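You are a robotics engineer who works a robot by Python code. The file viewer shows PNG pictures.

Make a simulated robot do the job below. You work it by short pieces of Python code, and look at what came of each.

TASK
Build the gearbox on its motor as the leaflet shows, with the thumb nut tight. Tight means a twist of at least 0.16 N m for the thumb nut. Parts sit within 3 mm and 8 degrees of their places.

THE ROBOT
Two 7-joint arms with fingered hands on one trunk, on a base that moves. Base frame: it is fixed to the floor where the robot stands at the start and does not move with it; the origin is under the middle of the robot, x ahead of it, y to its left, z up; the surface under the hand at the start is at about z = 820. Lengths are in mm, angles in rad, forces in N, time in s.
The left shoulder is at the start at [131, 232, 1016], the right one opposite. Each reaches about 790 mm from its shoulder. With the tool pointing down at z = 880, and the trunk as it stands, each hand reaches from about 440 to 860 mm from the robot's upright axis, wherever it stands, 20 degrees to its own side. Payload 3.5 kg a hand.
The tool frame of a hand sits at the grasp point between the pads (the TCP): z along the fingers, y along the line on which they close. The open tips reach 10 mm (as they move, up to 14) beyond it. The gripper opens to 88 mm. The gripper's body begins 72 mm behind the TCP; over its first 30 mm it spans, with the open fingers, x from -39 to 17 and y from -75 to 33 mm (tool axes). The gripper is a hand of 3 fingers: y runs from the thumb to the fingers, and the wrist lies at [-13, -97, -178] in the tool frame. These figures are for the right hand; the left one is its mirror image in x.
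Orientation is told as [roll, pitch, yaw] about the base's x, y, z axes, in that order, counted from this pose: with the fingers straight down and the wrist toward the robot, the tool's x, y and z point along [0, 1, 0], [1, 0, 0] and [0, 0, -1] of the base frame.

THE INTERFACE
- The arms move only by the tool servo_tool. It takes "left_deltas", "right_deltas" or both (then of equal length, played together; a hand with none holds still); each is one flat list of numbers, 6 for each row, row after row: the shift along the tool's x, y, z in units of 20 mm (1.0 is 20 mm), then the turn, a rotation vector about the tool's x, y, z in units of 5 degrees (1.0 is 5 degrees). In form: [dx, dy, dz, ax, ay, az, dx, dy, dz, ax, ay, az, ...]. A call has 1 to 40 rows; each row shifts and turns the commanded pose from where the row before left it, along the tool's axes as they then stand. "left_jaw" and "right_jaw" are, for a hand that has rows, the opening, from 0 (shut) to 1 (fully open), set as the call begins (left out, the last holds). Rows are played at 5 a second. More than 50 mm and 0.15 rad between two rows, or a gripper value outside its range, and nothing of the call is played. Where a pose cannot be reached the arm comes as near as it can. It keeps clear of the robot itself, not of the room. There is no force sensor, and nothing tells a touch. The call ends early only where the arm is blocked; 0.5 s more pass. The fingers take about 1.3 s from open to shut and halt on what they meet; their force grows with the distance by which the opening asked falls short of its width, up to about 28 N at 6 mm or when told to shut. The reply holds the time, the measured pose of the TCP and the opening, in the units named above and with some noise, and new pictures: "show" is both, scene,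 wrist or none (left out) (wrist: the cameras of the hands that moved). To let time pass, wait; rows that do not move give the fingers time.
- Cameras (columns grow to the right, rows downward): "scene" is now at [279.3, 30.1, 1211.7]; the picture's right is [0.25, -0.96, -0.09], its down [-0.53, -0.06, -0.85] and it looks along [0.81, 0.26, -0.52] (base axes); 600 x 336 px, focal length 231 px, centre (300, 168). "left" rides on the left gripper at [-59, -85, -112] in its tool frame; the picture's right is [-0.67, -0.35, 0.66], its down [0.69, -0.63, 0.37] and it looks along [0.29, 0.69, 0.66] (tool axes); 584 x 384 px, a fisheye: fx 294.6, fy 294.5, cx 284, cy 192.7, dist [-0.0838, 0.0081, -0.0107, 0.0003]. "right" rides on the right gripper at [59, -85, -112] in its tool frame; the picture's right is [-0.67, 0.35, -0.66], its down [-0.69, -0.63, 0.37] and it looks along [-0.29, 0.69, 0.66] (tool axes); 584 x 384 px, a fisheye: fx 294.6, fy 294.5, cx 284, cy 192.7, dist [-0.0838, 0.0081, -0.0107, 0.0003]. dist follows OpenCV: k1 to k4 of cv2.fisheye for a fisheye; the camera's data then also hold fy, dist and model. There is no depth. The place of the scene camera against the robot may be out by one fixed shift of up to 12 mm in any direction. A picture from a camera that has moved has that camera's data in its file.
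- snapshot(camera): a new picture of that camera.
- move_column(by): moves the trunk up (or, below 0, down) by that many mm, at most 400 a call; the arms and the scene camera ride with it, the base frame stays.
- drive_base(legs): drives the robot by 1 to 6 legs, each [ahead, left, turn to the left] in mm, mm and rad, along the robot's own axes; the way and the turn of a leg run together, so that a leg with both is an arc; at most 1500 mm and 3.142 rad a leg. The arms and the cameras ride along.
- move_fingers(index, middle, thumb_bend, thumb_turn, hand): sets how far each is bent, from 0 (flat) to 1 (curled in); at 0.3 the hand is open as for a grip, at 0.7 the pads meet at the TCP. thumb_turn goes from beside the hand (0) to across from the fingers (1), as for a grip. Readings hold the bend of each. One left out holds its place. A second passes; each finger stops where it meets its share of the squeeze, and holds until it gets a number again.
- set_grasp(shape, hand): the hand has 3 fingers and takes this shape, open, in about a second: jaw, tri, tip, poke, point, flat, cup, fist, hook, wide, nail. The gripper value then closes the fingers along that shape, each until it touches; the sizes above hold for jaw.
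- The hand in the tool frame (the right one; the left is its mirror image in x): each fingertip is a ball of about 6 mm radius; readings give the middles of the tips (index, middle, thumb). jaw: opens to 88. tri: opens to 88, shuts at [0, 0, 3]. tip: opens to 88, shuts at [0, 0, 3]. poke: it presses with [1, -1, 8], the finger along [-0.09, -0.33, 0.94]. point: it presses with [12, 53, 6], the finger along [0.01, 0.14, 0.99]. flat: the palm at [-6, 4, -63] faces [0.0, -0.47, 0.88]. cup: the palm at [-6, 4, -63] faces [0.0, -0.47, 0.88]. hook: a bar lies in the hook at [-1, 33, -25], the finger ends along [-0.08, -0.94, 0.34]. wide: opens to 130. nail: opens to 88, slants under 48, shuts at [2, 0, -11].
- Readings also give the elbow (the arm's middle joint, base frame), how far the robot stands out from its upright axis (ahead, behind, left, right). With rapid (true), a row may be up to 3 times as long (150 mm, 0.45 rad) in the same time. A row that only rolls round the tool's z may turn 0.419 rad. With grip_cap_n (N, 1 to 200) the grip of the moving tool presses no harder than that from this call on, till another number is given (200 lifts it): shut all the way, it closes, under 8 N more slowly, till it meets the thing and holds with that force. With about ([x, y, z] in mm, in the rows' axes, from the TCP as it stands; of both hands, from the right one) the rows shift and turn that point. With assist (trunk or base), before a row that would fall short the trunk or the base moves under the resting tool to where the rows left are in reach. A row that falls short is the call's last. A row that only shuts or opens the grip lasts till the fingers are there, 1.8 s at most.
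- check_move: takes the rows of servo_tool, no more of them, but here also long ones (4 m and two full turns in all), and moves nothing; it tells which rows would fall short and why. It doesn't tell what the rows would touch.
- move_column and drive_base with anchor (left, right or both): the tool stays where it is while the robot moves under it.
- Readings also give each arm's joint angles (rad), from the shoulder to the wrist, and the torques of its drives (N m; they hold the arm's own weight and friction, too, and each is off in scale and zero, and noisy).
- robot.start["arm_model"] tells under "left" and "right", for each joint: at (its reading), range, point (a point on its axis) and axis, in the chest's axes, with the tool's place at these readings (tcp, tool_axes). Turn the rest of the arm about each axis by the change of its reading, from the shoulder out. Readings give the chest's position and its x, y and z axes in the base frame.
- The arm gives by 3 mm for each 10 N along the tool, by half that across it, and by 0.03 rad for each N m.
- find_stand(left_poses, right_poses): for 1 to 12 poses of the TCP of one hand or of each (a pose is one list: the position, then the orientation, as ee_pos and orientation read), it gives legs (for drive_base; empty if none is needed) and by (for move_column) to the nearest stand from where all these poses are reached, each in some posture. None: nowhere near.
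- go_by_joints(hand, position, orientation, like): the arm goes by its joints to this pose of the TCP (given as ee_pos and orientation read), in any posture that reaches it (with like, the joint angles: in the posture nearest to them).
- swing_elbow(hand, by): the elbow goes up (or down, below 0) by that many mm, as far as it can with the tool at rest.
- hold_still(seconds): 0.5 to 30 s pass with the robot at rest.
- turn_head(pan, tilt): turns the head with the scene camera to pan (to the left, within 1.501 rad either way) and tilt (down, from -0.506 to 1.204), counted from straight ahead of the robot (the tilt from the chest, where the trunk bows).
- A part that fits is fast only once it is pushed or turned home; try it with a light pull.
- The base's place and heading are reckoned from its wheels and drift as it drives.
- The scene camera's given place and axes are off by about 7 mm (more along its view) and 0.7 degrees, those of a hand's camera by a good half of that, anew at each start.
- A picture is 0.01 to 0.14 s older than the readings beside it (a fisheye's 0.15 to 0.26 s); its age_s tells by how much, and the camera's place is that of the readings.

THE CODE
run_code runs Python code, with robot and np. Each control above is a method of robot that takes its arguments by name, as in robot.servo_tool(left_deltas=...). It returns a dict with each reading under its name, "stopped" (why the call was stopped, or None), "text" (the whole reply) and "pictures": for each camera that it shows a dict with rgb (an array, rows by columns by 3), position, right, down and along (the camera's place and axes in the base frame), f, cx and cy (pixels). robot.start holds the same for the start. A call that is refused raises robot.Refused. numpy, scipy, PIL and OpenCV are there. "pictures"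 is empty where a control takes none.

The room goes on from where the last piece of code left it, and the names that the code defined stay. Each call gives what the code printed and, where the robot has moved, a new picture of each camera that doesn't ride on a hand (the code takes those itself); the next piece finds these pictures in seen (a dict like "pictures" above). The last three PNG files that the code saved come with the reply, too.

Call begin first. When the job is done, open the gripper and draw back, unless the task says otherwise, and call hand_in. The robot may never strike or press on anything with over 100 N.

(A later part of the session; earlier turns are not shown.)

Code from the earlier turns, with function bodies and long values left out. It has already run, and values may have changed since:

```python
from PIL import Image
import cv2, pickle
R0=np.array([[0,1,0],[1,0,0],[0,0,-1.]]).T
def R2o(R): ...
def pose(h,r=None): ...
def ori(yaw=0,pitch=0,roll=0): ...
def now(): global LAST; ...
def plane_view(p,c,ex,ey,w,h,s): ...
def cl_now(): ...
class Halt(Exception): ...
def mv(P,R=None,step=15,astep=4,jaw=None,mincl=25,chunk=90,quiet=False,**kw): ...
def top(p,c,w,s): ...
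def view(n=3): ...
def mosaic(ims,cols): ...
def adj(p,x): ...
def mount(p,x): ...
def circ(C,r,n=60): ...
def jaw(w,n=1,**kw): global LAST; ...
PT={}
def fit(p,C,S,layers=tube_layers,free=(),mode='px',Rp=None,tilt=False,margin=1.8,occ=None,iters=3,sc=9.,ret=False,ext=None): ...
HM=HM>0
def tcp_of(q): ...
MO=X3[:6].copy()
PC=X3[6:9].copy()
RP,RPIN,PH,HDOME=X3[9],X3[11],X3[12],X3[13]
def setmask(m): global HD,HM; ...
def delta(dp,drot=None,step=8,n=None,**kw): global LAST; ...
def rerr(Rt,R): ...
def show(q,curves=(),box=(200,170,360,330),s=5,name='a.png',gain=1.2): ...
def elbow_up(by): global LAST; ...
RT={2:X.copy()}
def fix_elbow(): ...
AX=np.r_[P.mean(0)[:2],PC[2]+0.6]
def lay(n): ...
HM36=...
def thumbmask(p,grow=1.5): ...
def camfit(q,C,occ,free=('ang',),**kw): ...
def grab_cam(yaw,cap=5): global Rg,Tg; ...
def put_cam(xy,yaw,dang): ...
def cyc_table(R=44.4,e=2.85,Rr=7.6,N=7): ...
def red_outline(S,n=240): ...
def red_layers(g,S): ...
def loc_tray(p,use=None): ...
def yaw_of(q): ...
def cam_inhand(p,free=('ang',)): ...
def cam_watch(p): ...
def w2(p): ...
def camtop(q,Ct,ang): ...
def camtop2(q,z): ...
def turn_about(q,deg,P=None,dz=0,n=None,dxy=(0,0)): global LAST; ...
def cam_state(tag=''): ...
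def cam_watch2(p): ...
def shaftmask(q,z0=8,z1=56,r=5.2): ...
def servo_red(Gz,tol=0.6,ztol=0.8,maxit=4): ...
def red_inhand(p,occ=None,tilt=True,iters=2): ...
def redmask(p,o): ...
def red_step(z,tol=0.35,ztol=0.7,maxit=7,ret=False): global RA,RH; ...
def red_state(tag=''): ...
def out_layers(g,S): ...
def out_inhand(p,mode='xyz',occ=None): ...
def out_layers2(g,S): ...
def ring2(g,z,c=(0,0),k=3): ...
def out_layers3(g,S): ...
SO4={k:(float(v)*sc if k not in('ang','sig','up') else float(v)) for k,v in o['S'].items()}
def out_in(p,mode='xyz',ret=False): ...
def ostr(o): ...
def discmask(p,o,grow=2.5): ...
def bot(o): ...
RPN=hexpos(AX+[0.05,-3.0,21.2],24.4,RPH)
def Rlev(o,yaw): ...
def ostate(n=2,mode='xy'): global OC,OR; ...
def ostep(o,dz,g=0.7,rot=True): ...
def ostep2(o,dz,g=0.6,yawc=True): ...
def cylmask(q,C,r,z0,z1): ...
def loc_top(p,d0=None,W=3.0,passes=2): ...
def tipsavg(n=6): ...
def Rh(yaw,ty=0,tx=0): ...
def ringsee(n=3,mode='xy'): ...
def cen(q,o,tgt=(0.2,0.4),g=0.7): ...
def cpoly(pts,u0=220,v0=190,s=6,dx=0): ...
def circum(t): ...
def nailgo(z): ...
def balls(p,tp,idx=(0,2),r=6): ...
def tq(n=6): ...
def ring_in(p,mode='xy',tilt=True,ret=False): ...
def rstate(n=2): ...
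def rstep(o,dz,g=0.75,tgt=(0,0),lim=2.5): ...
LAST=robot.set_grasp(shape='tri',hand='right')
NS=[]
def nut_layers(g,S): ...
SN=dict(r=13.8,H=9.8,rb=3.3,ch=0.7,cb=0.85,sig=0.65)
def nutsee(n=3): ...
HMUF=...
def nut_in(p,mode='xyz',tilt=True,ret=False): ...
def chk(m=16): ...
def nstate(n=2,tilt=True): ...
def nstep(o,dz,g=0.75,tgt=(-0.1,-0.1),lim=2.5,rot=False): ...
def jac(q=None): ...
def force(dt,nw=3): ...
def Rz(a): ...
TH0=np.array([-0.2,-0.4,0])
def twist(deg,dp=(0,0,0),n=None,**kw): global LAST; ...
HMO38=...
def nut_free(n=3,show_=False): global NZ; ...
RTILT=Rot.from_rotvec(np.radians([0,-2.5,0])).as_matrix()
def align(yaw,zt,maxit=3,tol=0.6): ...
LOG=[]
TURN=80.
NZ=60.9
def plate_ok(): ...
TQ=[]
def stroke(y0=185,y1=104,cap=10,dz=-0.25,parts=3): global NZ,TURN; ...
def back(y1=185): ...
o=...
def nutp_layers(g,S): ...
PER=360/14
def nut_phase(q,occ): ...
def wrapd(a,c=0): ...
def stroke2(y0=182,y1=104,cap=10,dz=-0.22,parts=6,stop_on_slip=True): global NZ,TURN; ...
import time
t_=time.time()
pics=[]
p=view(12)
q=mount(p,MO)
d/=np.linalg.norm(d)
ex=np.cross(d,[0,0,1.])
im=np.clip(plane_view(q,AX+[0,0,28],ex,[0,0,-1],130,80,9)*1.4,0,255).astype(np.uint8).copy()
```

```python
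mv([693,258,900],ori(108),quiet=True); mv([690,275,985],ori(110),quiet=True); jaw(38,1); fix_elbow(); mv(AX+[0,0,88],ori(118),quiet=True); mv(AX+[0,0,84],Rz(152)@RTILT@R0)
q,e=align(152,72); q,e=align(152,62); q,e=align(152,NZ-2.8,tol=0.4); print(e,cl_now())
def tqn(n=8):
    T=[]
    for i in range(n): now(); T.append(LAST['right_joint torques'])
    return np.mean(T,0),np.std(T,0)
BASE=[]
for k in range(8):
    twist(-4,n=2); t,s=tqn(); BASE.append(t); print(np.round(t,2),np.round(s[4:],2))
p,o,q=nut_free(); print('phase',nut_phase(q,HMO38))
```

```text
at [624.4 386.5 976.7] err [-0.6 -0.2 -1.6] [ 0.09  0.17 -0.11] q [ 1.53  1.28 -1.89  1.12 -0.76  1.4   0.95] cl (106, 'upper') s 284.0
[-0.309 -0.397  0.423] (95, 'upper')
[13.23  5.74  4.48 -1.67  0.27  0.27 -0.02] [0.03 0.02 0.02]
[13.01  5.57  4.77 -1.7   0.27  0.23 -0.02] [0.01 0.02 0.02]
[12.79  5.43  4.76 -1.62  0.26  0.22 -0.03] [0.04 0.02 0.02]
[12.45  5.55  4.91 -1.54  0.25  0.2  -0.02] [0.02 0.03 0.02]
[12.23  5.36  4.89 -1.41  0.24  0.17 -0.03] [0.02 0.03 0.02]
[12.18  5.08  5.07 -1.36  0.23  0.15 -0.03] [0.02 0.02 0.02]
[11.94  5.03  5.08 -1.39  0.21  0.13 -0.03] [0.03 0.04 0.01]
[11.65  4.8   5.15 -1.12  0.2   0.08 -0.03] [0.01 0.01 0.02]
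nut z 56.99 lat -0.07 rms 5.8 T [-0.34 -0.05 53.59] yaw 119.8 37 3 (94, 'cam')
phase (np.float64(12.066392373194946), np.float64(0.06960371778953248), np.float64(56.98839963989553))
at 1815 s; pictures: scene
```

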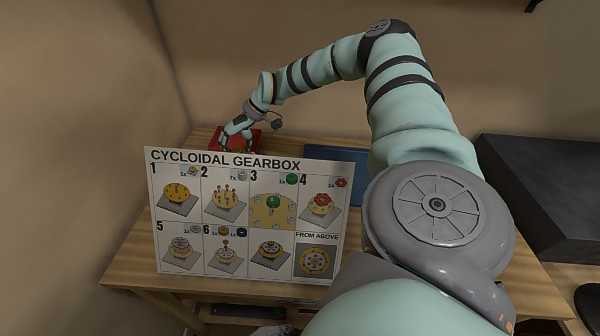

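```python
SGT=np.array([.25,.25,.2,.15,.035,.035,.012])
def wrench(dt):
    J=jac(); A=-J.T/SGT[:,None]; pri=np.diag([0,0,0,1/0.08,1/0.08,0]); A2=np.vstack([A,pri]); f=np.linalg.lstsq(A2,np.r_[dt/SGT,np.zeros(6)],rcond=None)[0]; return f,np.sqrt(np.diag(np.linalg.inv(A2.T@A2)))
def tighten(cap,steps=8,mmax=0.40):
    y=np.degrees(R2o(pose('right',LAST)[1])[2])%360; twist(152-y,n=6); q,e=align(152,NZ-2.4,tol=0.4)
    jaw(0,2,grip_cap_n=8); jaw(0,2,grip_cap_n=cap); q,ok=plate_ok(); print('w',LAST['right_gripper_width'],'phase',np.round(nut_phase(q,HMUF),2)); pics=[]; e=np.zeros(2)
    for k in range(steps):
        twist(-4,[e[0],e[1],0],n=2); t,s=tqn(6); f,sf=wrench(t-BASE[k]); q,ok=plate_ok(); ph=nut_phase(q,HMUF); e=np.clip(f[:2]*0.08,-0.4,0.4)
        print(k,'F',np.round(f[:3],1),'M',np.round(f[3:],2),'+-%.2f'%sf[5],'dt7 %.2f'%(t-BASE[k])[6],'nut phase %.1f'%ph[0],'plate yaw %.2f'%q['d'][5],q['nob'],'tipx',np.round(LAST['right_fingertips'],0)[:,0],'w',LAST['right_gripper_width'])
        pics.append(show(dict(q,rgb=q['rgb']*1.2),[],(230,205,320,295),4,None))
        if not ok: print('plate check failed',q['d'],q['nrim']); break
        if f[5]>mmax or LAST['right_gripper_width']<14: break
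    jaw(38,2); p,o,q=nut_free(); print('phase',np.round(nut_phase(q,HMO38),2)); mosaic(pics,4).save('a.png')
tighten(16)
```

```text
w 19.9 phase [-9.08  0.06 57.19]
0 F [-0.7  1.7 -0.4] M [0.   0.01 0.09] +-0.05 dt7 0.08 nut phase 12.6 plate yaw -0.28 3 tipx [ 7. -6.  0.] w 19.2
1 F [ 1.3  3.6 -0.6] M [-0.05  0.01  0.1 ] +-0.05 dt7 0.15 nut phase 11.1 plate yaw -0.30 3 tipx [ 8. -8.  0.] w 19.0
2 F [ 1.8  3.6 -0.3] M [-0.05 -0.01  0.13] +-0.05 dt7 0.19 nut phase -12.3 plate yaw -0.26 3 tipx [ 8. -7.  0.] w 18.4
3 F [3.1 3.1 1.7] M [-0.01  0.02  0.18] +-0.05 dt7 0.25 nut phase 11.5 plate yaw -0.13 3 tipx [ 6. -7. -0.] w 18.7
4 F [2.5 2.7 1.1] M [-0.02 -0.    0.2 ] +-0.05 dt7 0.24 nut phase 7.7 plate yaw -0.31 3 tipx [ 6. -7. -0.] w 18.7
5 F [4.5 1.  2. ] M [0.01 0.   0.16] +-0.05 dt7 0.25 nut phase 9.4 plate yaw -0.26 3 tipx [ 8. -8.  0.] w 17.7
6 F [7.5 4.1 1.3] M [0.01 0.02 0.13] +-0.05 dt7 0.35 nut phase 7.0 plate yaw -0.16 3 tipx [ 6. -7. -0.] w 18.0
7 F [ 7.3  2.2 -0. ] M [ 0.04 -0.03  0.11] +-0.05 dt7 0.35 nut phase 5.9 plate yaw -0.24 3 tipx [ 7. -8. -1.] w 17.6
nut z 57.01 lat -0.10 rms 7.1 T [ 2.18  2.43 55.06] yaw 119.8 46 3 (97, 'cam')
phase [ 6.18  0.06 57.  ]
at 1859 s; pictures: scene, a.png
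```

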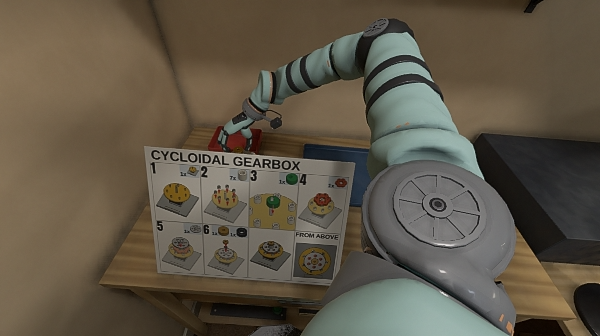

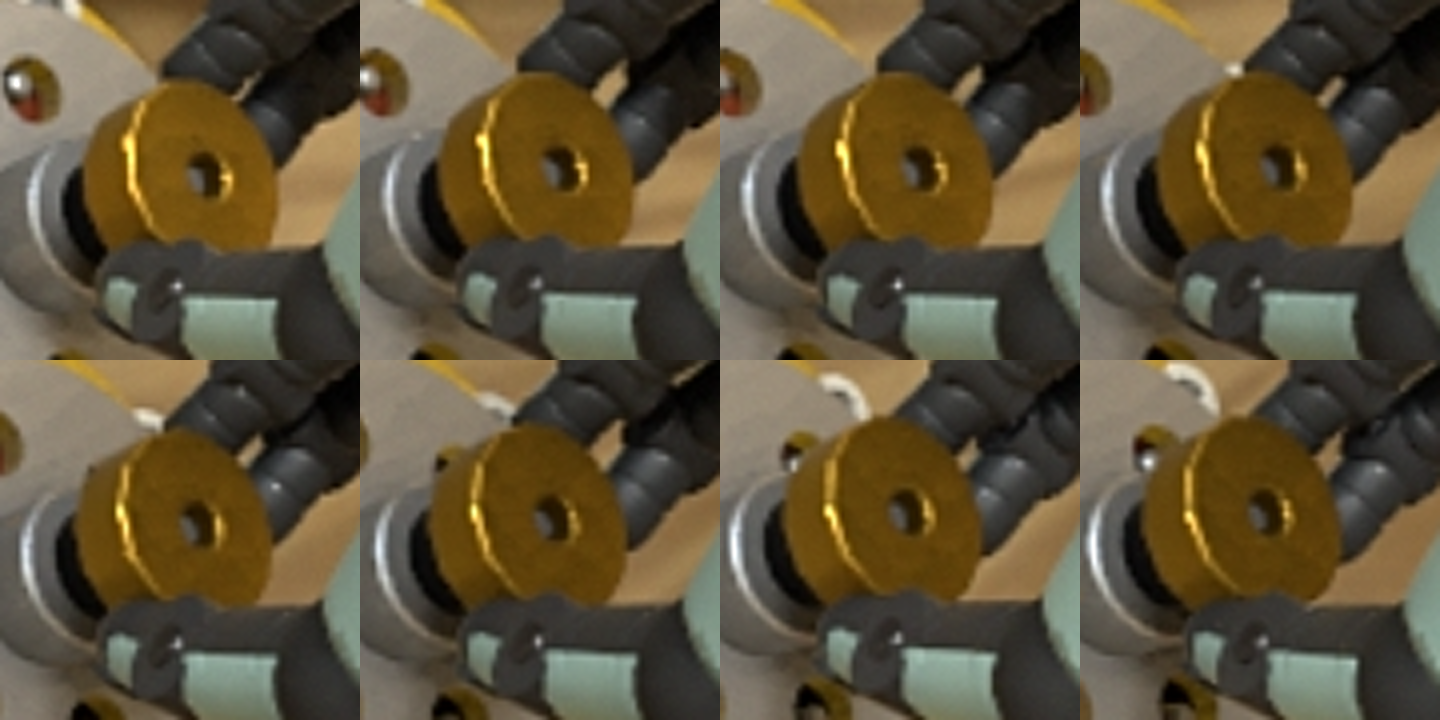

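```python
def tighten(cap,steps=8,mmax=0.45,zoff=2.6):
    y=np.degrees(R2o(pose('right',LAST)[1])[2])%360; twist(152-y,n=6); q,e=align(152,NZ-zoff,tol=0.4)
    jaw(0,2,grip_cap_n=8); jaw(0,3,grip_cap_n=cap); q,ok=plate_ok(); print('w',LAST['right_gripper_width'],'phase',np.round(nut_phase(q,HMUF),2)); pics=[]; e=np.zeros(2); REC=[]
    for k in range(steps):
        twist(-4,[e[0],e[1],0],n=2); t,s=tqn(6); f,sf=wrench(t-BASE[k]); q,ok=plate_ok(); ph=nut_phase(q,HMUF); T=(tcp_of(q)[0]-AX)
        Mn=f[5]+(T[0]*f[1]-T[1]*f[0])/1000; REC.append(t-BASE[k])
        print(k,'F',np.round(f[:3],1),'M',np.round(f[3:],2),'about nut %.2f'%Mn,'dt',np.round(t-BASE[k],2),'T',np.round(T[:2],1),'nut phase %.1f'%ph[0],'plate %.2f'%q['d'][5],q['nob'],'w',LAST['right_gripper_width'])
        pics.append(show(dict(q,rgb=q['rgb']*1.2),[],(230,205,320,295),4,None))
        if not ok: print('plate check failed',q['d'],q['nrim']); break
        if f[5]>mmax or LAST['right_gripper_width']<13 or np.linalg.norm(f[:3])>20: break
    jaw(38,2); p,o,q=nut_free(); print('phase',np.round(nut_phase(q,HMO38),2)); mosaic(pics,4).save('a.png'); return REC
REC=tighten(28)
```

```text
w 14.5 phase [ 8.93  0.07 57.18]
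0 F [ 1.1 -1.6  0.3] M [0.01 0.01 0.02] about nut 0.02 dt [ 0.39 -0.89  0.51  0.33  0.25  0.    0.01] T [0.1 0.6] nut phase 8.4 plate -0.32 3 w 13.9
1 F [-1.2  1.2 -0.9] M [-0.01 -0.01  0.08] about nut 0.09 dt [-0.02  1.05 -0.29 -0.55 -0.12 -0.03  0.06] T [0.  1.3] nut phase 8.6 plate -0.31 3 w 14.4
2 F [ 1.1  4.3 -0.9] M [-0.05  0.04  0.17] about nut 0.17 dt [-1.    1.28 -0.95  0.69 -0.15  0.54  0.2 ] T [1.4 2. ] nut phase 6.5 plate -0.28 3 w 13.9
3 F [ 2.3  5.3 -0.1] M [ 0.02 -0.02  0.09] about nut 0.09 dt [-1.76  0.25 -1.49  1.03 -0.16  0.91  0.23] T [1.  1.4] nut phase 8.8 plate -0.23 3 w 13.3
4 F [ 2.2  5.1 -0.6] M [-0.01  0.    0.16] about nut 0.17 dt [-1.51  0.61 -1.25  1.01 -0.07  0.84  0.26] T [1.5 2.4] nut phase 5.5 plate -0.30 3 w 13.7
5 F [ 3.2  7.6 -0.4] M [-0.03 -0.01  0.24] about nut 0.25 dt [-2.44  0.89 -2.09  1.52 -0.1   1.21  0.36] T [1.4 2. ] nut phase 5.6 plate -0.22 3 w 14.0
6 F [ 4.1  7.3 -0.4] M [-0.04  0.03  0.29] about nut 0.30 dt [-2.33  0.67 -1.87  2.    0.04  1.28  0.39] T [2.1 2. ] nut phase 3.2 plate -0.15 3 w 13.1
7 F [6.9 5.3 1.8] M [ 0.02 -0.    0.3 ] about nut 0.30 dt [-2.5  -1.61 -1.85  3.13  0.33  1.58  0.47] T [2.4 2. ] nut phase 0.8 plate -0.23 3 w 13.5
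nut z 56.94 lat -0.04 rms 6.4 T [-0.01  0.37 54.52] yaw 120.0 39 3 (97, 'cam')
phase [ 2.21  0.07 56.94]
at 1901 s; pictures: scene, a.png
```

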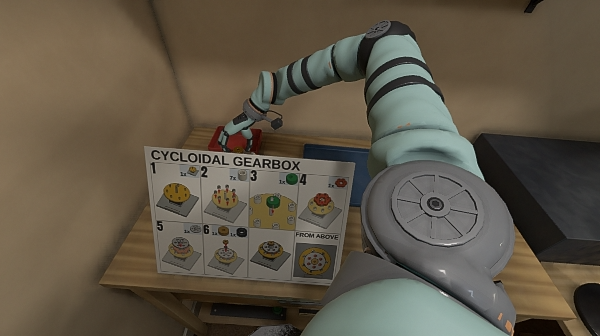

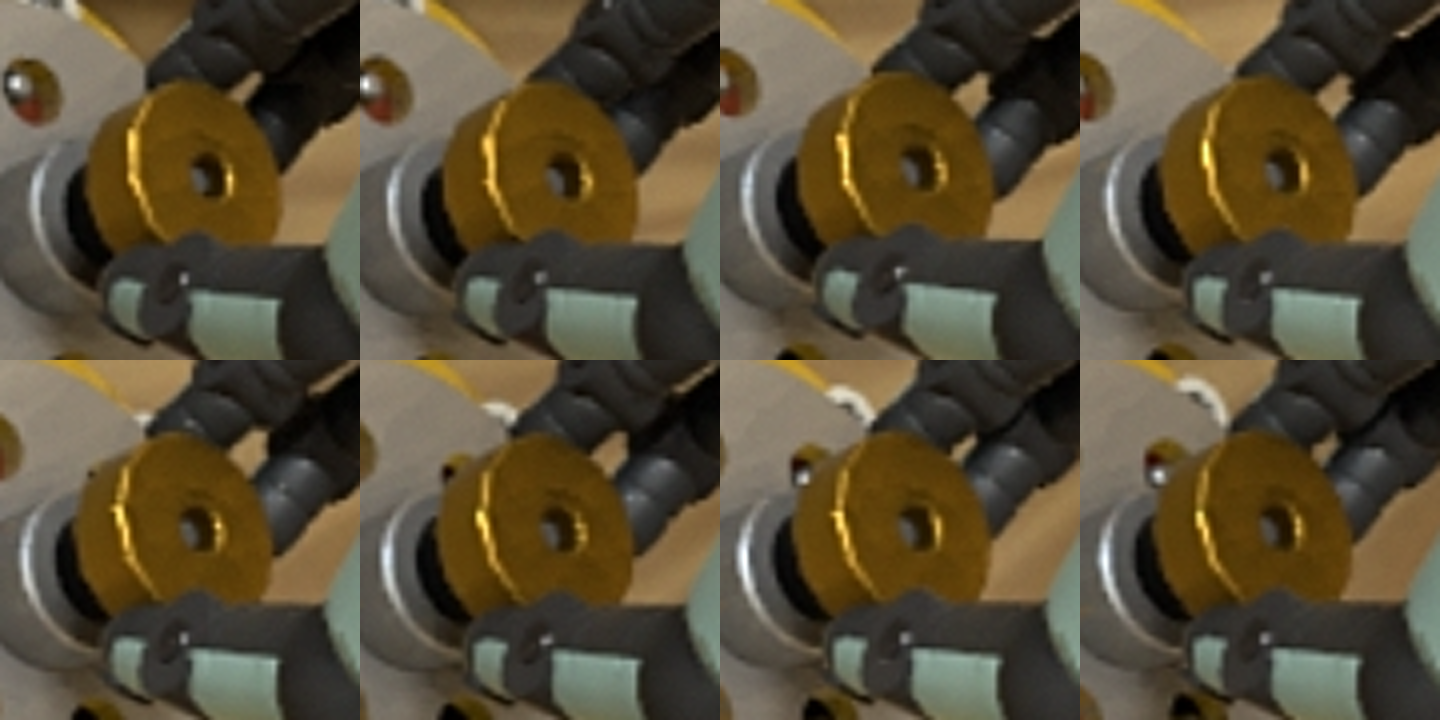

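```python
y=np.degrees(R2o(pose('right',LAST)[1])[2])%360; twist(168-y,n=8); q,e=align(168,NZ-2.6,tol=0.4); print(cl_now())
jaw(0,2,grip_cap_n=8); jaw(0,3,grip_cap_n=28); pics=[]
for k in range(2):
    twist(-8,n=4); q,ok=plate_ok(); print('pre',q['d'][5],q['nob'],LAST['right_gripper_width'])
    if not ok and q['nob']==0: raise Halt('plate')
e=np.zeros(2)
for k in range(6):
    twist(-4,[e[0],e[1],0],n=2); t,s=tqn(6); f,sf=wrench(t-BASE[k]); q,ok=plate_ok(); ph=nut_phase(q,HMUF); T=(tcp_of(q)[0]-AX)
    Mn=f[5]+(T[0]*f[1]-T[1]*f[0])/1000; e=np.clip(f[:2]*0.08,-0.6,0.6) if k>1 else np.zeros(2)
    print(k,'F',np.round(f[:3],1),'M',np.round(f[3:],2),'about nut %.2f'%Mn,'dt7 %.2f'%(t-BASE[k])[6],'T',np.round(T[:2],1),'nut phase %.1f'%ph[0],'plate %.2f'%q['d'][5],q['nob'],'w',LAST['right_gripper_width'])
    pics.append(show(dict(q,rgb=q['rgb']*1.2),[],(230,205,320,295),4,None))
    if not ok or Mn>0.42 or LAST['right_gripper_width']<11 or np.linalg.norm(f[:3])>18: print('stop',ok); break
jaw(38,2); p,o,q=nut_free(); print('phase',np.round(nut_phase(q,HMO38),2)); mosaic(pics,3).save('a.png')
```

```text
(82, 'upper')
pre 0.1942467941002105 3 17.2
pre -0.1172906863121057 4 15.9
0 F [ 5.1 10.3 -0.5] M [-0.01 -0.03  0.05] about nut 0.05 dt7 0.37 T [2.1 3.6] nut phase 1.8 plate -0.26 3 w 16.1
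1 F [11.4 10.2 -0.1] M [-0.01  0.02 -0.06] about nut -0.04 dt7 0.42 T [6.  4.1] nut phase 2.7 plate 0.02 3 w 15.6
2 F [13.4 10.5 -0.8] M [-0.01 -0.01  0.06] about nut 0.07 dt7 0.58 T [6.3 4.4] nut phase -0.1 plate 0.00 3 w 15.0
3 F [-3.9 16.6  5.3] M [-0.06 -0.04 -0.08] about nut -0.08 dt7 0.02 T [-2.8 10.5] nut phase -3.5 plate -0.04 3 w 0.1
stop True
nut z 59.62 lat 0.43 rms 14.6 T [ 0.7  13.51 49.07] yaw 135.8 24 0 (102, 'upper')
phase [-11.88   0.01  59.6 ]
at 1933 s; pictures: scene, a.png
```

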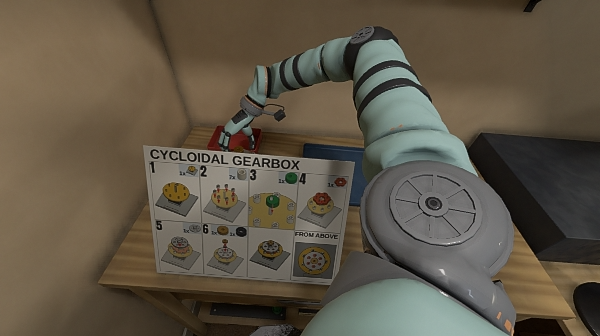

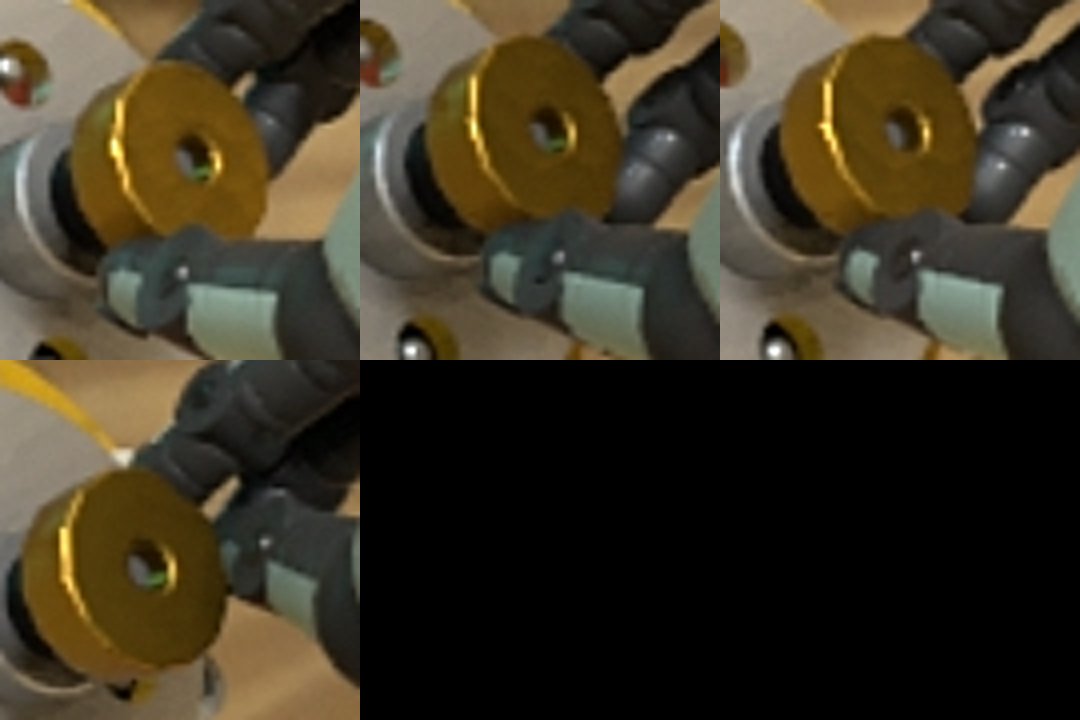

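```python
p=view(4); print(p['tcp']-AX,p['w'],tipsavg(3),np.round(tqn(4)[0],2)); t=tqn(6)[0]; print(np.round(wrench(t-BASE[3])[0],2))
Image.fromarray(np.clip(p['rgb']*1.2,0,255).astype(np.uint8)).resize((1168,768),Image.BICUBIC).save('a.png')
show(dict(p,rgb=p['rgb']*1.2),[],(200,180,360,320),6,'b.png')
```

```text
[ 0.994  0.151 54.279] 38.8 [[6.9, 25.3, 2.9], [-6.7, 25.0, 4.4], [0.1, -26.1, 1.5]] [12.65  5.52  4.95 -1.32  0.25  0.16 -0.01]
[ 0.2  -0.12  0.15  0.01  0.02  0.01]
at 1943 s; pictures: scene, a.png, b.png
```

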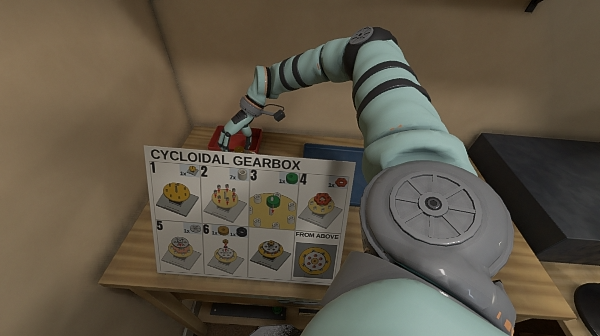

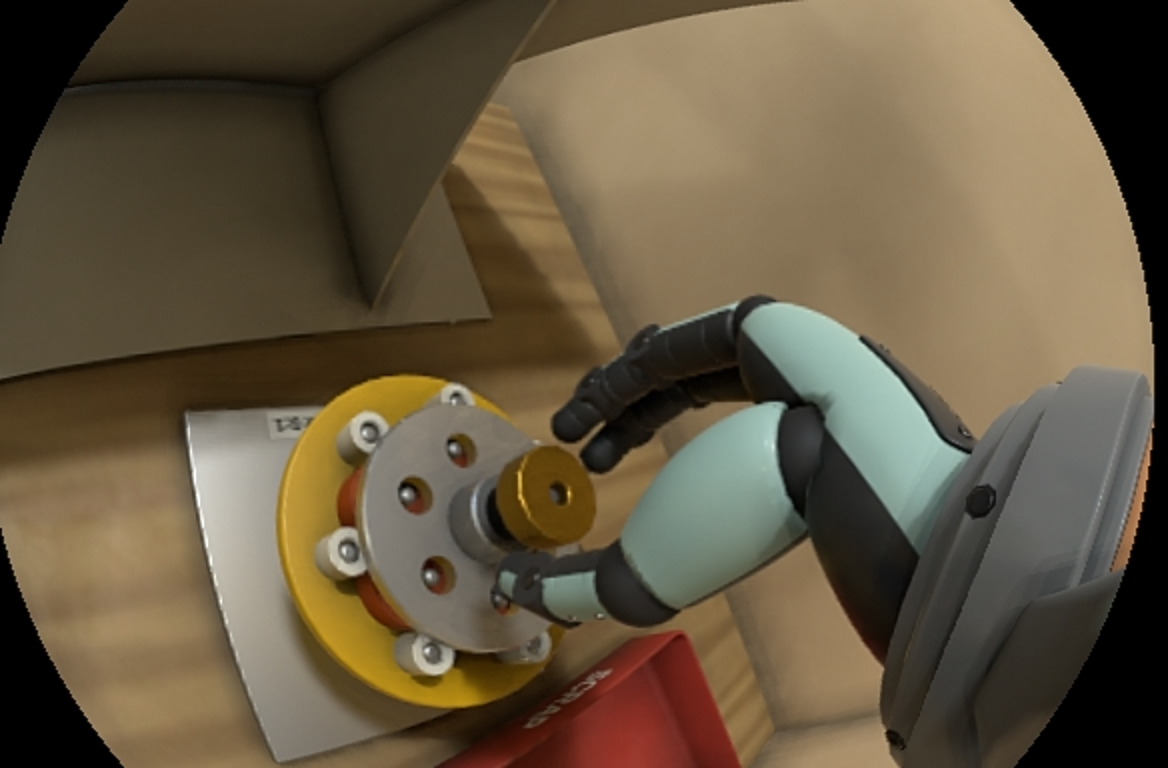

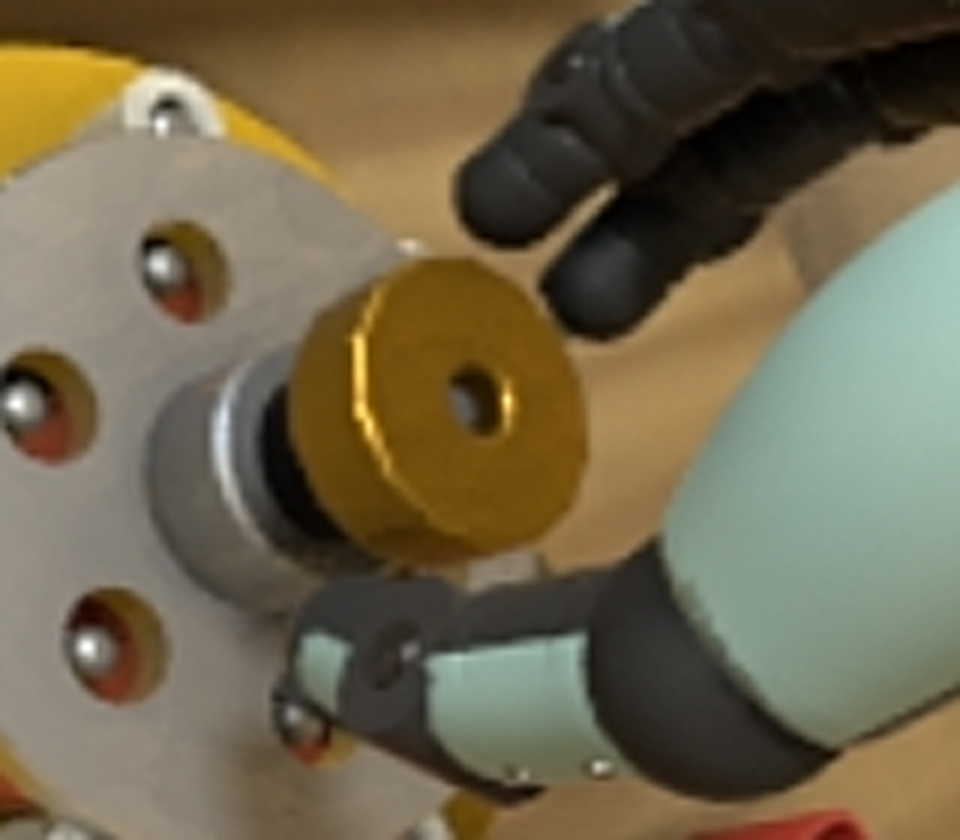

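```python
NZ=57.0
y=np.degrees(R2o(pose('right',LAST)[1])[2])%360; twist(120-y,n=4); q,e=align(120,NZ-2.6,tol=0.5)
for k in range(3):
    p,o,q=nut_free(5); print('phase',np.round(nut_phase(q,HMO38),2),np.round(q['d'],2))
oo=fit(q,AX+[0.2,0,20.5],dict(SO4,ang=5.5),out_layers3,mode='px',free=('ang',),occ=HM|cylmask(q,AX,15,33,58),iters=3,margin=1.5); print('output disc',oo['C']-AX,oo['S']['ang'],oo['rms'])
show(dict(q,rgb=q['rgb']*1.2),[circ(PC,RP,150),np.array([RT[k] for k in range(7)]),RPN],(120,170,340,370),4.5)
```

```text
nut z 56.88 lat 0.11 rms 6.1 T [ 0.73 -0.24 53.8 ] yaw 119.8 28 2 (92, 'cam')
phase [ 0.36  0.1  56.86] [0.8  3.57 0.19 0.08 0.08 0.28]
nut z 56.90 lat 0.09 rms 6.6 T [ 0.71 -0.19 53.78] yaw 119.8 26 2 (92, 'cam')
phase [ 0.38  0.1  56.89] [0.77 3.61 0.16 0.08 0.06 0.29]
nut z 56.90 lat 0.10 rms 6.4 T [ 0.72 -0.23 53.81] yaw 119.8 27 2 (92, 'cam')
phase [ 0.39  0.1  56.88] [0.89 3.57 0.19 0.08 0.07 0.29]
output disc [-0.209 -0.189 20.322] 5.005674562755321 13.947108289904925
at 1961 s; pictures: scene, a.png
```

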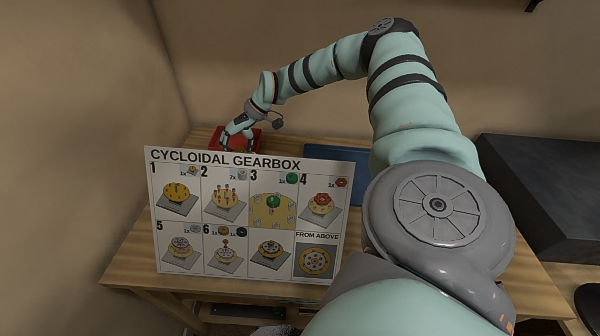

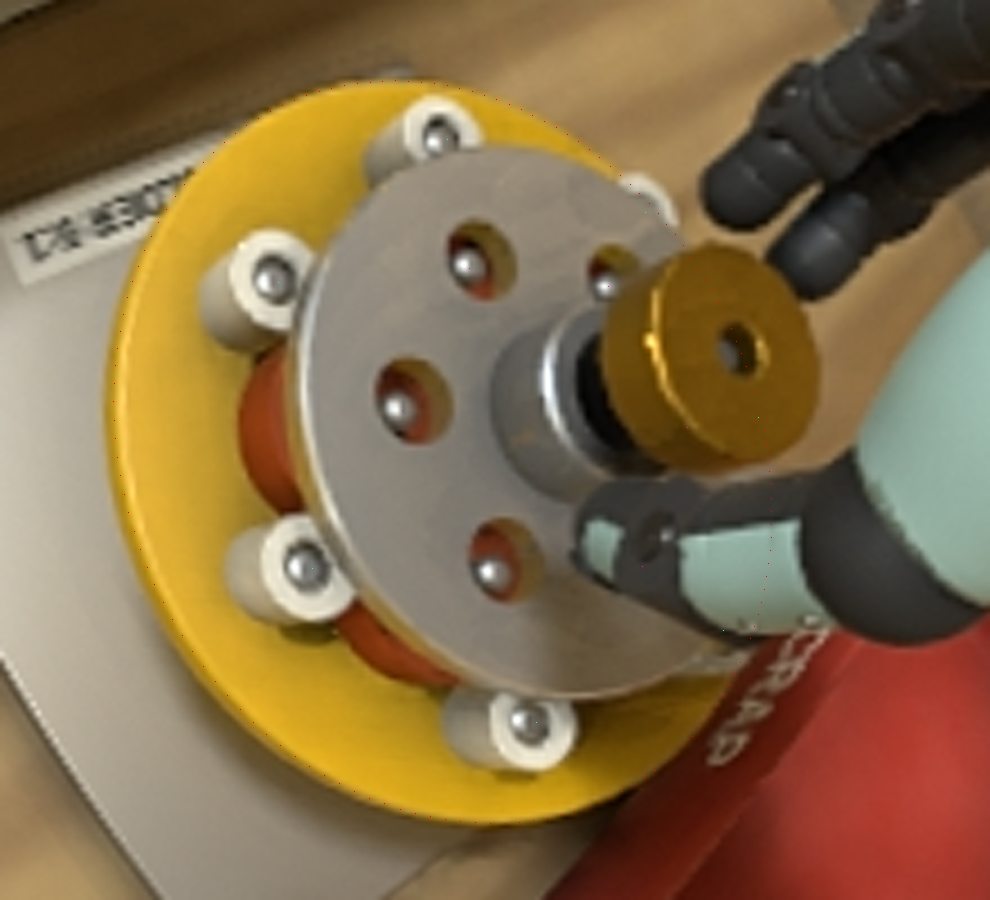

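```python
_loc_top=loc_top; D0=np.array([0.5,3.2,0,0,0,0.2])
def loc_top(p,d0=None,W=3.0,passes=2): return _loc_top(p,D0 if d0 is None else d0,W,passes)
ds=[]
for dy in (10,10,10,-15,-15,-12):
    twist(dy,n=3); p,o,q=nut_free(3); ds.append(q['d']); print('    d',np.round(q['d'],2),'phase',np.round(nut_phase(q,HMO38),2))
print(np.mean(ds,0))
```

```text
nut z 56.82 lat -0.09 rms 6.6 T [ 1.23 -0.12 54.09] yaw 129.9 46 3 (108, 'upper')
    d [ 2.77  3.74 -0.91 -0.    0.07  0.75] phase [ 1.18  0.04 56.81]
nut z 56.73 lat -0.20 rms 5.5 T [ 1.68 -0.08 53.5 ] yaw 140.1 45 3 (101, 'upper')
    d [ 1.89  2.84 -0.49 -0.01  0.19  0.66] phase [ 1.15  0.09 56.73]
nut z 57.13 lat -0.27 rms 6.8 T [ 1.7  -0.77 54.96] yaw 149.8 50 3 (95, 'upper')
    d [ 3.53  3.44 -1.51  0.03  0.02  0.69] phase [ 2.55  0.1  57.13]
nut z 56.70 lat -0.17 rms 6.3 T [ 1.49  0.15 54.04] yaw 135.2 46 3 (103, 'upper')
    d [ 2.    3.28 -0.53 -0.02  0.13  0.81] phase [ 0.    0.08 56.7 ]
nut z 56.92 lat -0.04 rms 6.9 T [ 1.55 -0.37 53.76] yaw 120.4 43 3 (94, 'cam')
    d [ 1.68  2.48 -0.53  0.03  0.06  0.79] phase [ 0.73  0.06 56.91]
nut z 57.18 lat 0.30 rms 5.4 T [ 1.21  0.26 54.38] yaw 108.2 49 4 (71, 'cam')
    d [ 0.43  2.72 -1.82 -0.    0.03  0.64] phase [-0.64  0.09 57.17]
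[ 2.048  3.082 -0.965  0.003  0.081  0.724]
at 1983 s; pictures: scene
```

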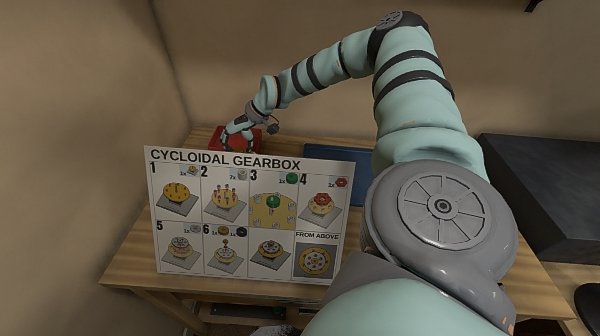

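```python
D0=np.mean(ds,0)*[1,1,0.6,0,0,1]; NZ=56.95
def align(yaw,zt,maxit=3,tol=0.6):
    for i in range(maxit+1):
        p=view(2); setmask(HMO38|HM36|cylmask(adj(mount(p,MO),D0),AX,16,NZ-13,NZ+1)); q=loc_top(p); T,Rt=tcp_of(q); e=AX+Rz(yaw)@TH0+[0,0,zt]-T; r=rerr(Rt,Rz(yaw)@RTILT@R0)
        if q['nrim']<15 or np.abs((q['d']-D0)[:3]).max()>4.5 or q['err']>0.35: raise Halt('plate not located %s %s'%(q['nrim'],q['d']))
        if (np.linalg.norm(e[:2])<tol and abs(e[2])<0.8 and np.linalg.norm(r)<2) or i==maxit: return q,e
        delta(e*0.85,r*0.9 if np.linalg.norm(r)>1.0 else None)
y=np.degrees(R2o(pose('right',LAST)[1])[2])%360; twist(152-y,n=8); q,e=align(152.7,NZ-2.6,tol=0.4)
B2=[]
for k in range(7): twist(-4,n=2); B2.append(tqn(6)[0])
p,o,q=nut_free(4); print('before',np.round(nut_phase(q,HMO38),2))
twist(28,n=6); q,e=align(152.7,NZ-2.6,tol=0.4); print(e)
jaw(0,2,grip_cap_n=8); jaw(0,3,grip_cap_n=22); pics=[]
for k in range(7):
    twist(-4,n=2); t,s=tqn(4); f,sf=wrench(t-B2[k]); q,ok=plate_ok(); ph=nut_phase(q,HMUF); T=(tcp_of(q)[0]-AX); Mn=f[5]+(T[0]*f[1]-T[1]*f[0])/1000
    print(k,'F',np.round(f[:3],1),'M',np.round(f[3:],2),'about nut %.2f'%Mn,'dt7 %.2f'%(t-B2[k])[6],'T',np.round(T[:2],1),'nut phase %.1f'%ph[0],'plate %.2f'%q['d'][5],q['nob'],'w',LAST['right_gripper_width'])
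    pics.append(show(dict(q,rgb=q['rgb']*1.2),[],(230,205,320,295),4,None))
    if q['nob']==0 or Mn>0.27 or LAST['right_gripper_width']<12 or np.linalg.norm(f[:2])>7.5 or np.linalg.norm(T[:2])>3.3: print('stop'); break
jaw(38,2)
if k<6: twist(-4*(6-k),n=3)
p,o,q=nut_free(4); print('after',np.round(nut_phase(q,HMO38),2),np.round(q['d'],2)); mosaic(pics,4).save('a.png')
```

```text
nut z 56.84 lat -0.01 rms 7.7 T [-0.02  0.17 54.36] yaw 124.4 45 3 (104, 'cam')
before [ 0.36  0.05 56.83]
[0.349 0.182 0.286]
0 F [2.3 3.5 0.5] M [-0.    0.    0.04] about nut 0.05 dt7 0.15 T [0.9 0.5] nut phase 0.9 plate 0.62 4 w 16.3
1 F [-0.6  1.7  1.4] M [-0.03 -0.    0.16] about nut 0.16 dt7 0.11 T [ 0.3 -0.1] nut phase 2.1 plate 0.64 3 w 16.4
2 F [-1.7 -1.9  1.8] M [-0.02  0.01  0.14] about nut 0.14 dt7 0.00 T [-0.2 -0.2] nut phase -0.5 plate 0.76 3 w 16.6
3 F [-0.5 -1.6  2.2] M [-0.   -0.01  0.25] about nut 0.25 dt7 0.14 T [-0.5 -0.3] nut phase -0.5 plate 0.76 3 w 16.9
4 F [-1.1  1.  -0.4] M [-0.    0.06  0.33] about nut 0.33 dt7 0.21 T [-0.2 -0. ] nut phase -1.6 plate 0.77 3 w 16.6
stop
nut z 56.95 lat -0.02 rms 7.2 T [ 0.12 -0.32 53.27] yaw 124.4 46 3 (101, 'cam')
after [ 0.37  0.05 56.95] [ 0.81  2.77 -1.12  0.04  0.01  0.69]
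at 2065 s; pictures: scene, a.png
```

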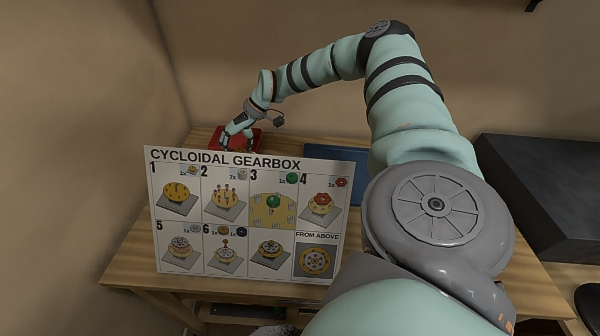

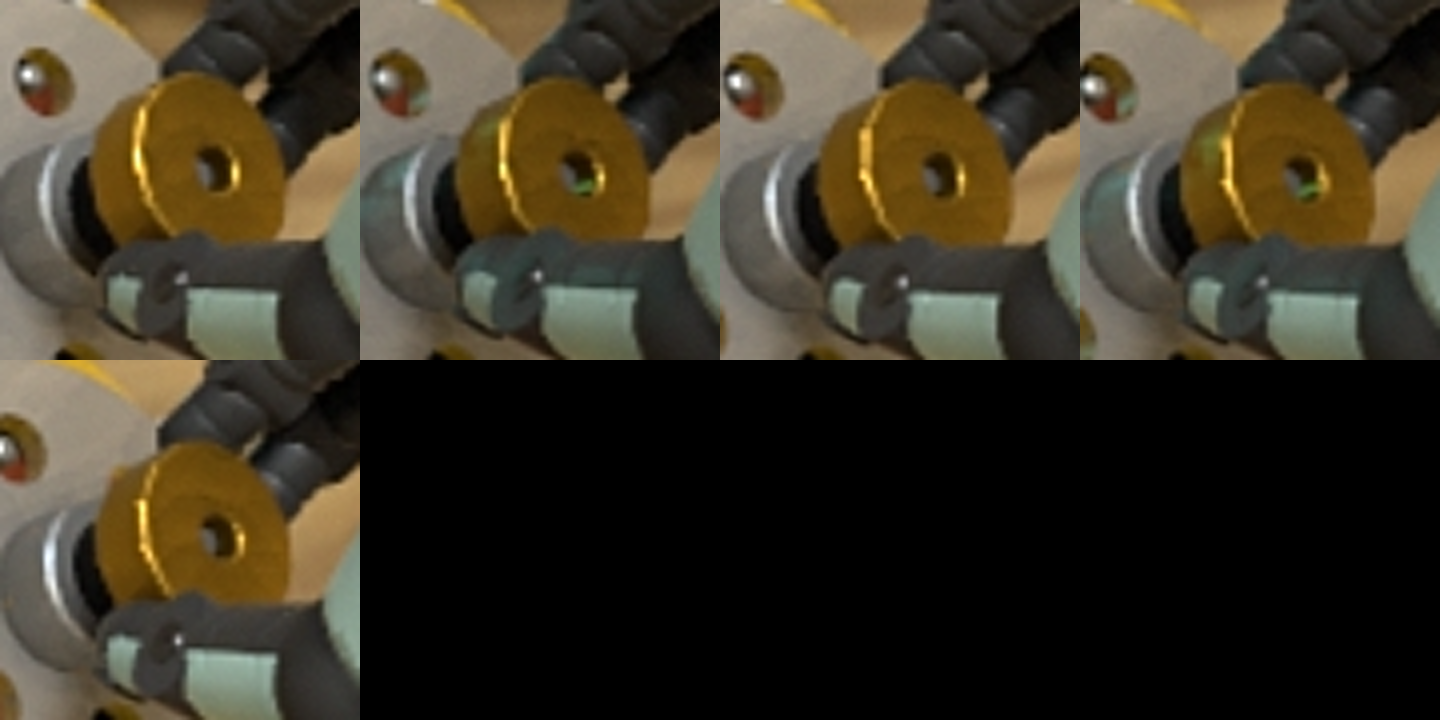

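```python
delta([0,0,14],step=4); delta([0,0,22],step=8); jaw(60,1,grip_cap_n=10)
mv(AX+Rz(118)@np.array([60,-45,0])+[0,0,100],ori(118)); pt=view(6); qt=adj(mount(pt,MO),D0)
a=np.clip(top(qt,AX+[0,0,14],150,5)*1.3,0,255)
mv(AX+[20,-40,105],ori(112),quiet=True); mv([690,270,985],ori(108),quiet=True); jaw(30,1); mv([695,252,900],ori(108),quiet=True); mv([695,250,866],ori(108))
ps=view(10); q=adj(mount(ps,MO),D0); d=AX-q['position']; d[2]=0; d/=np.linalg.norm(d); ex=np.cross(d,[0,0,1.]); b=np.clip(plane_view(q,AX+[0,0,5],ex,[0,0,-1],150,150,5)*1.4,0,255)
mosaic([a,b],2).save('a.png')
```

```text
at [634.  462.8 994.9] err [-2.6  1.9  0.6] [-0.06  0.23  0.2 ] q [ 1.64  1.22 -1.96  1.15 -0.67  0.92  1.71] cl (117, 'upper') s 284.0
at [694.7 250.2 866.9] err [-0.3  0.2  0.9] [ 0.02 -0.05 -0.11] q [ 1.25  1.6  -2.    1.44 -0.23  0.62  1.24] cl (99, 'fore') s 284.0
at 2084 s; pictures: scene, a.png
```

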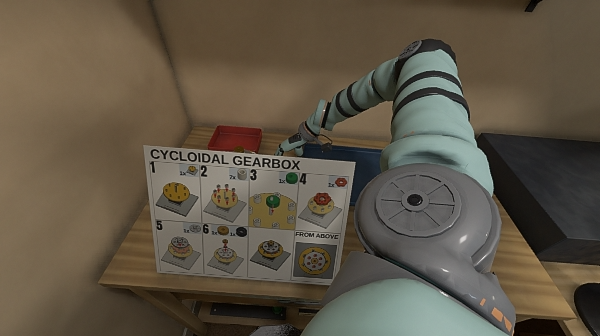

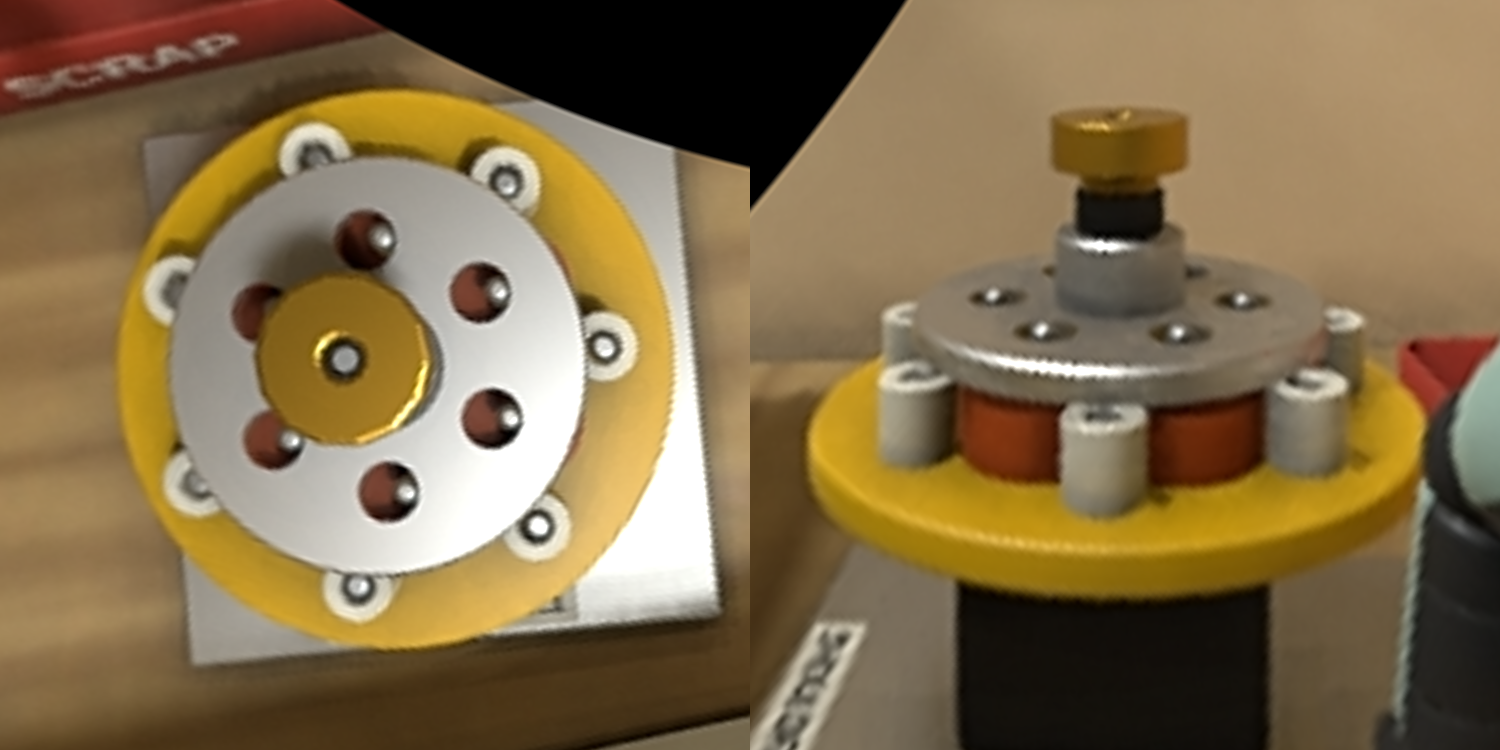

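```python
mv([700,240,925],ori(106),quiet=True); mv([715,150,940],ori(98),quiet=True); mv([725,40,960],ori(80)); print(jaw(88,2,grip_cap_n=200))
print('left',LAST['left_ee_pos'],LAST['left_gripper_width'])
S_=[robot.snapshot(camera='scene')['pictures']['scene']['rgb'].astype(float) for i in range(6)]; im=np.mean(S_,0)
Image.fromarray(np.clip(im[140:290,138:362]*1.5,0,255).astype(np.uint8)).resize((1344,900),Image.LANCZOS).save('a.png')
p=view(3); Image.fromarray(np.clip(p['rgb']*1.2,0,255).astype(np.uint8)).resize((1168,768),Image.BICUBIC).save('b.png')
```

```text
at [727.1  41.3 960.3] err [2.1 1.3 0.3] [-0.1   0.08  0.04] q [ 1.38  2.27 -2.14  1.71 -0.46  0.65  1.5 ] cl (141, 'cam') s 284.0
81.5
left [-146.7, 297.8, 453.5] 0.2
at 2101 s; pictures: scene, a.png, b.png
```

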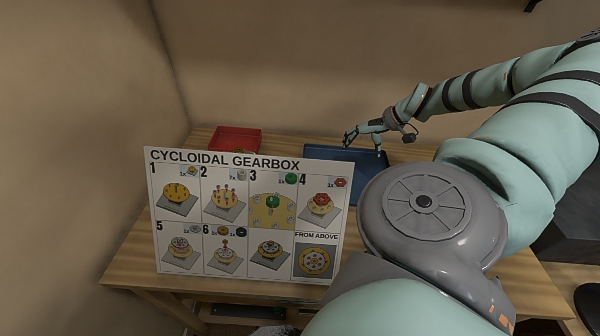

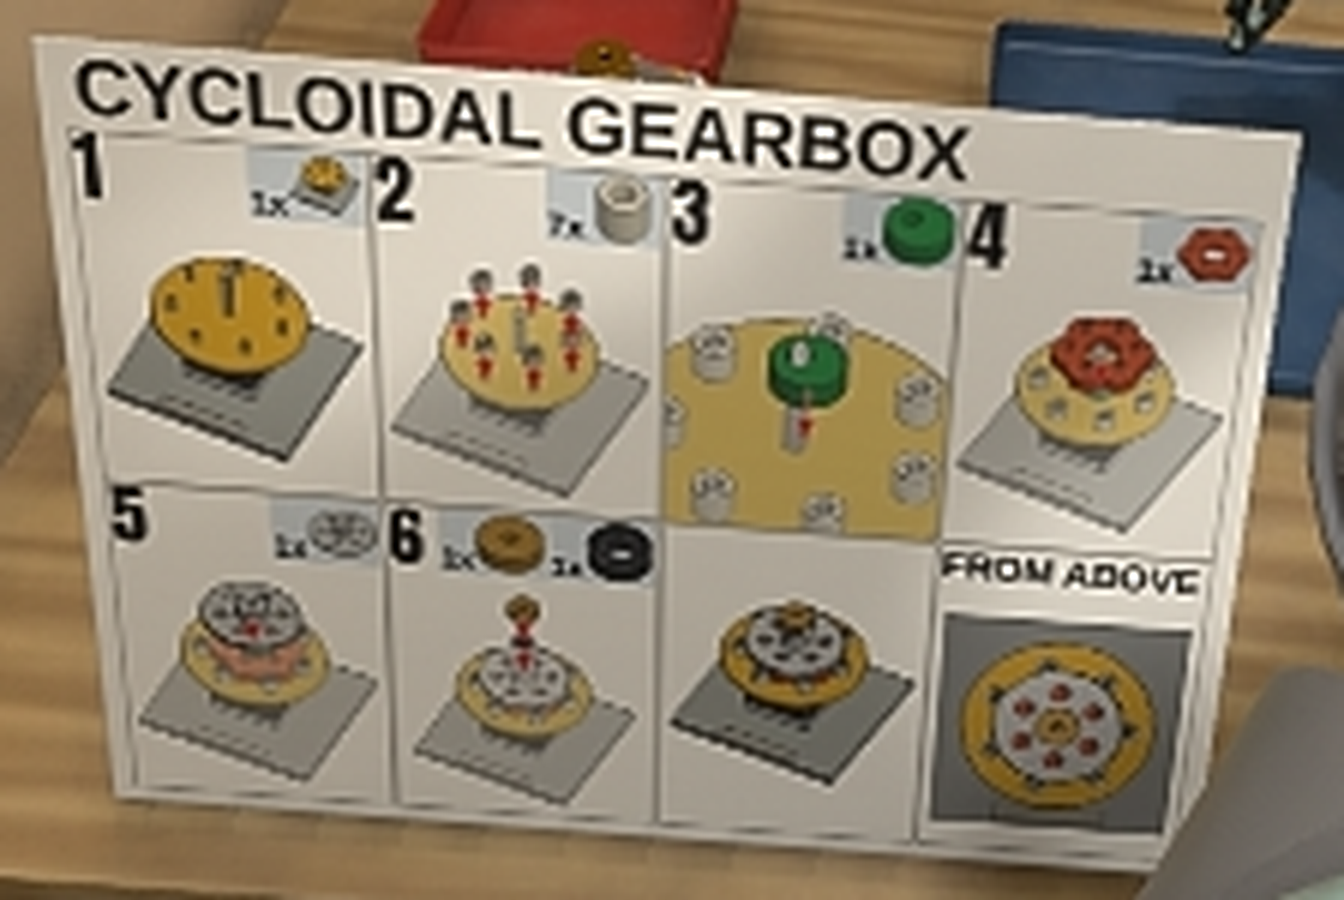

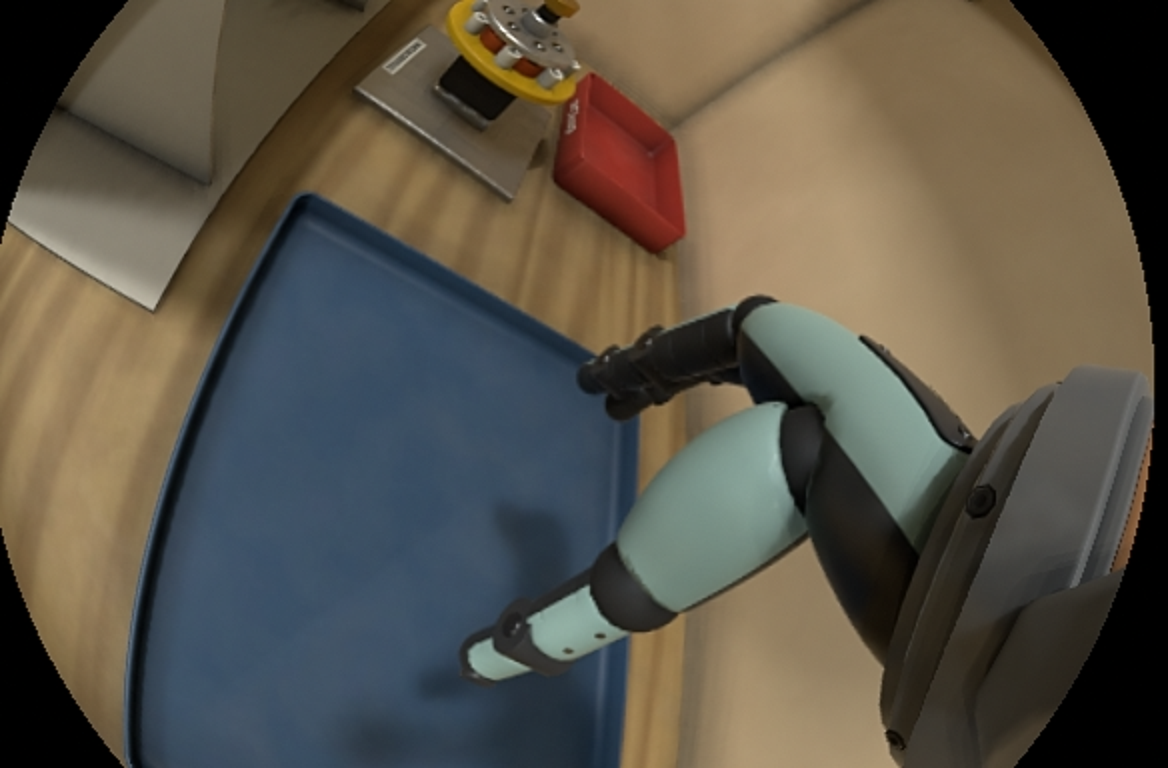

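Request:
hand_in()

```text
Handed in.
```

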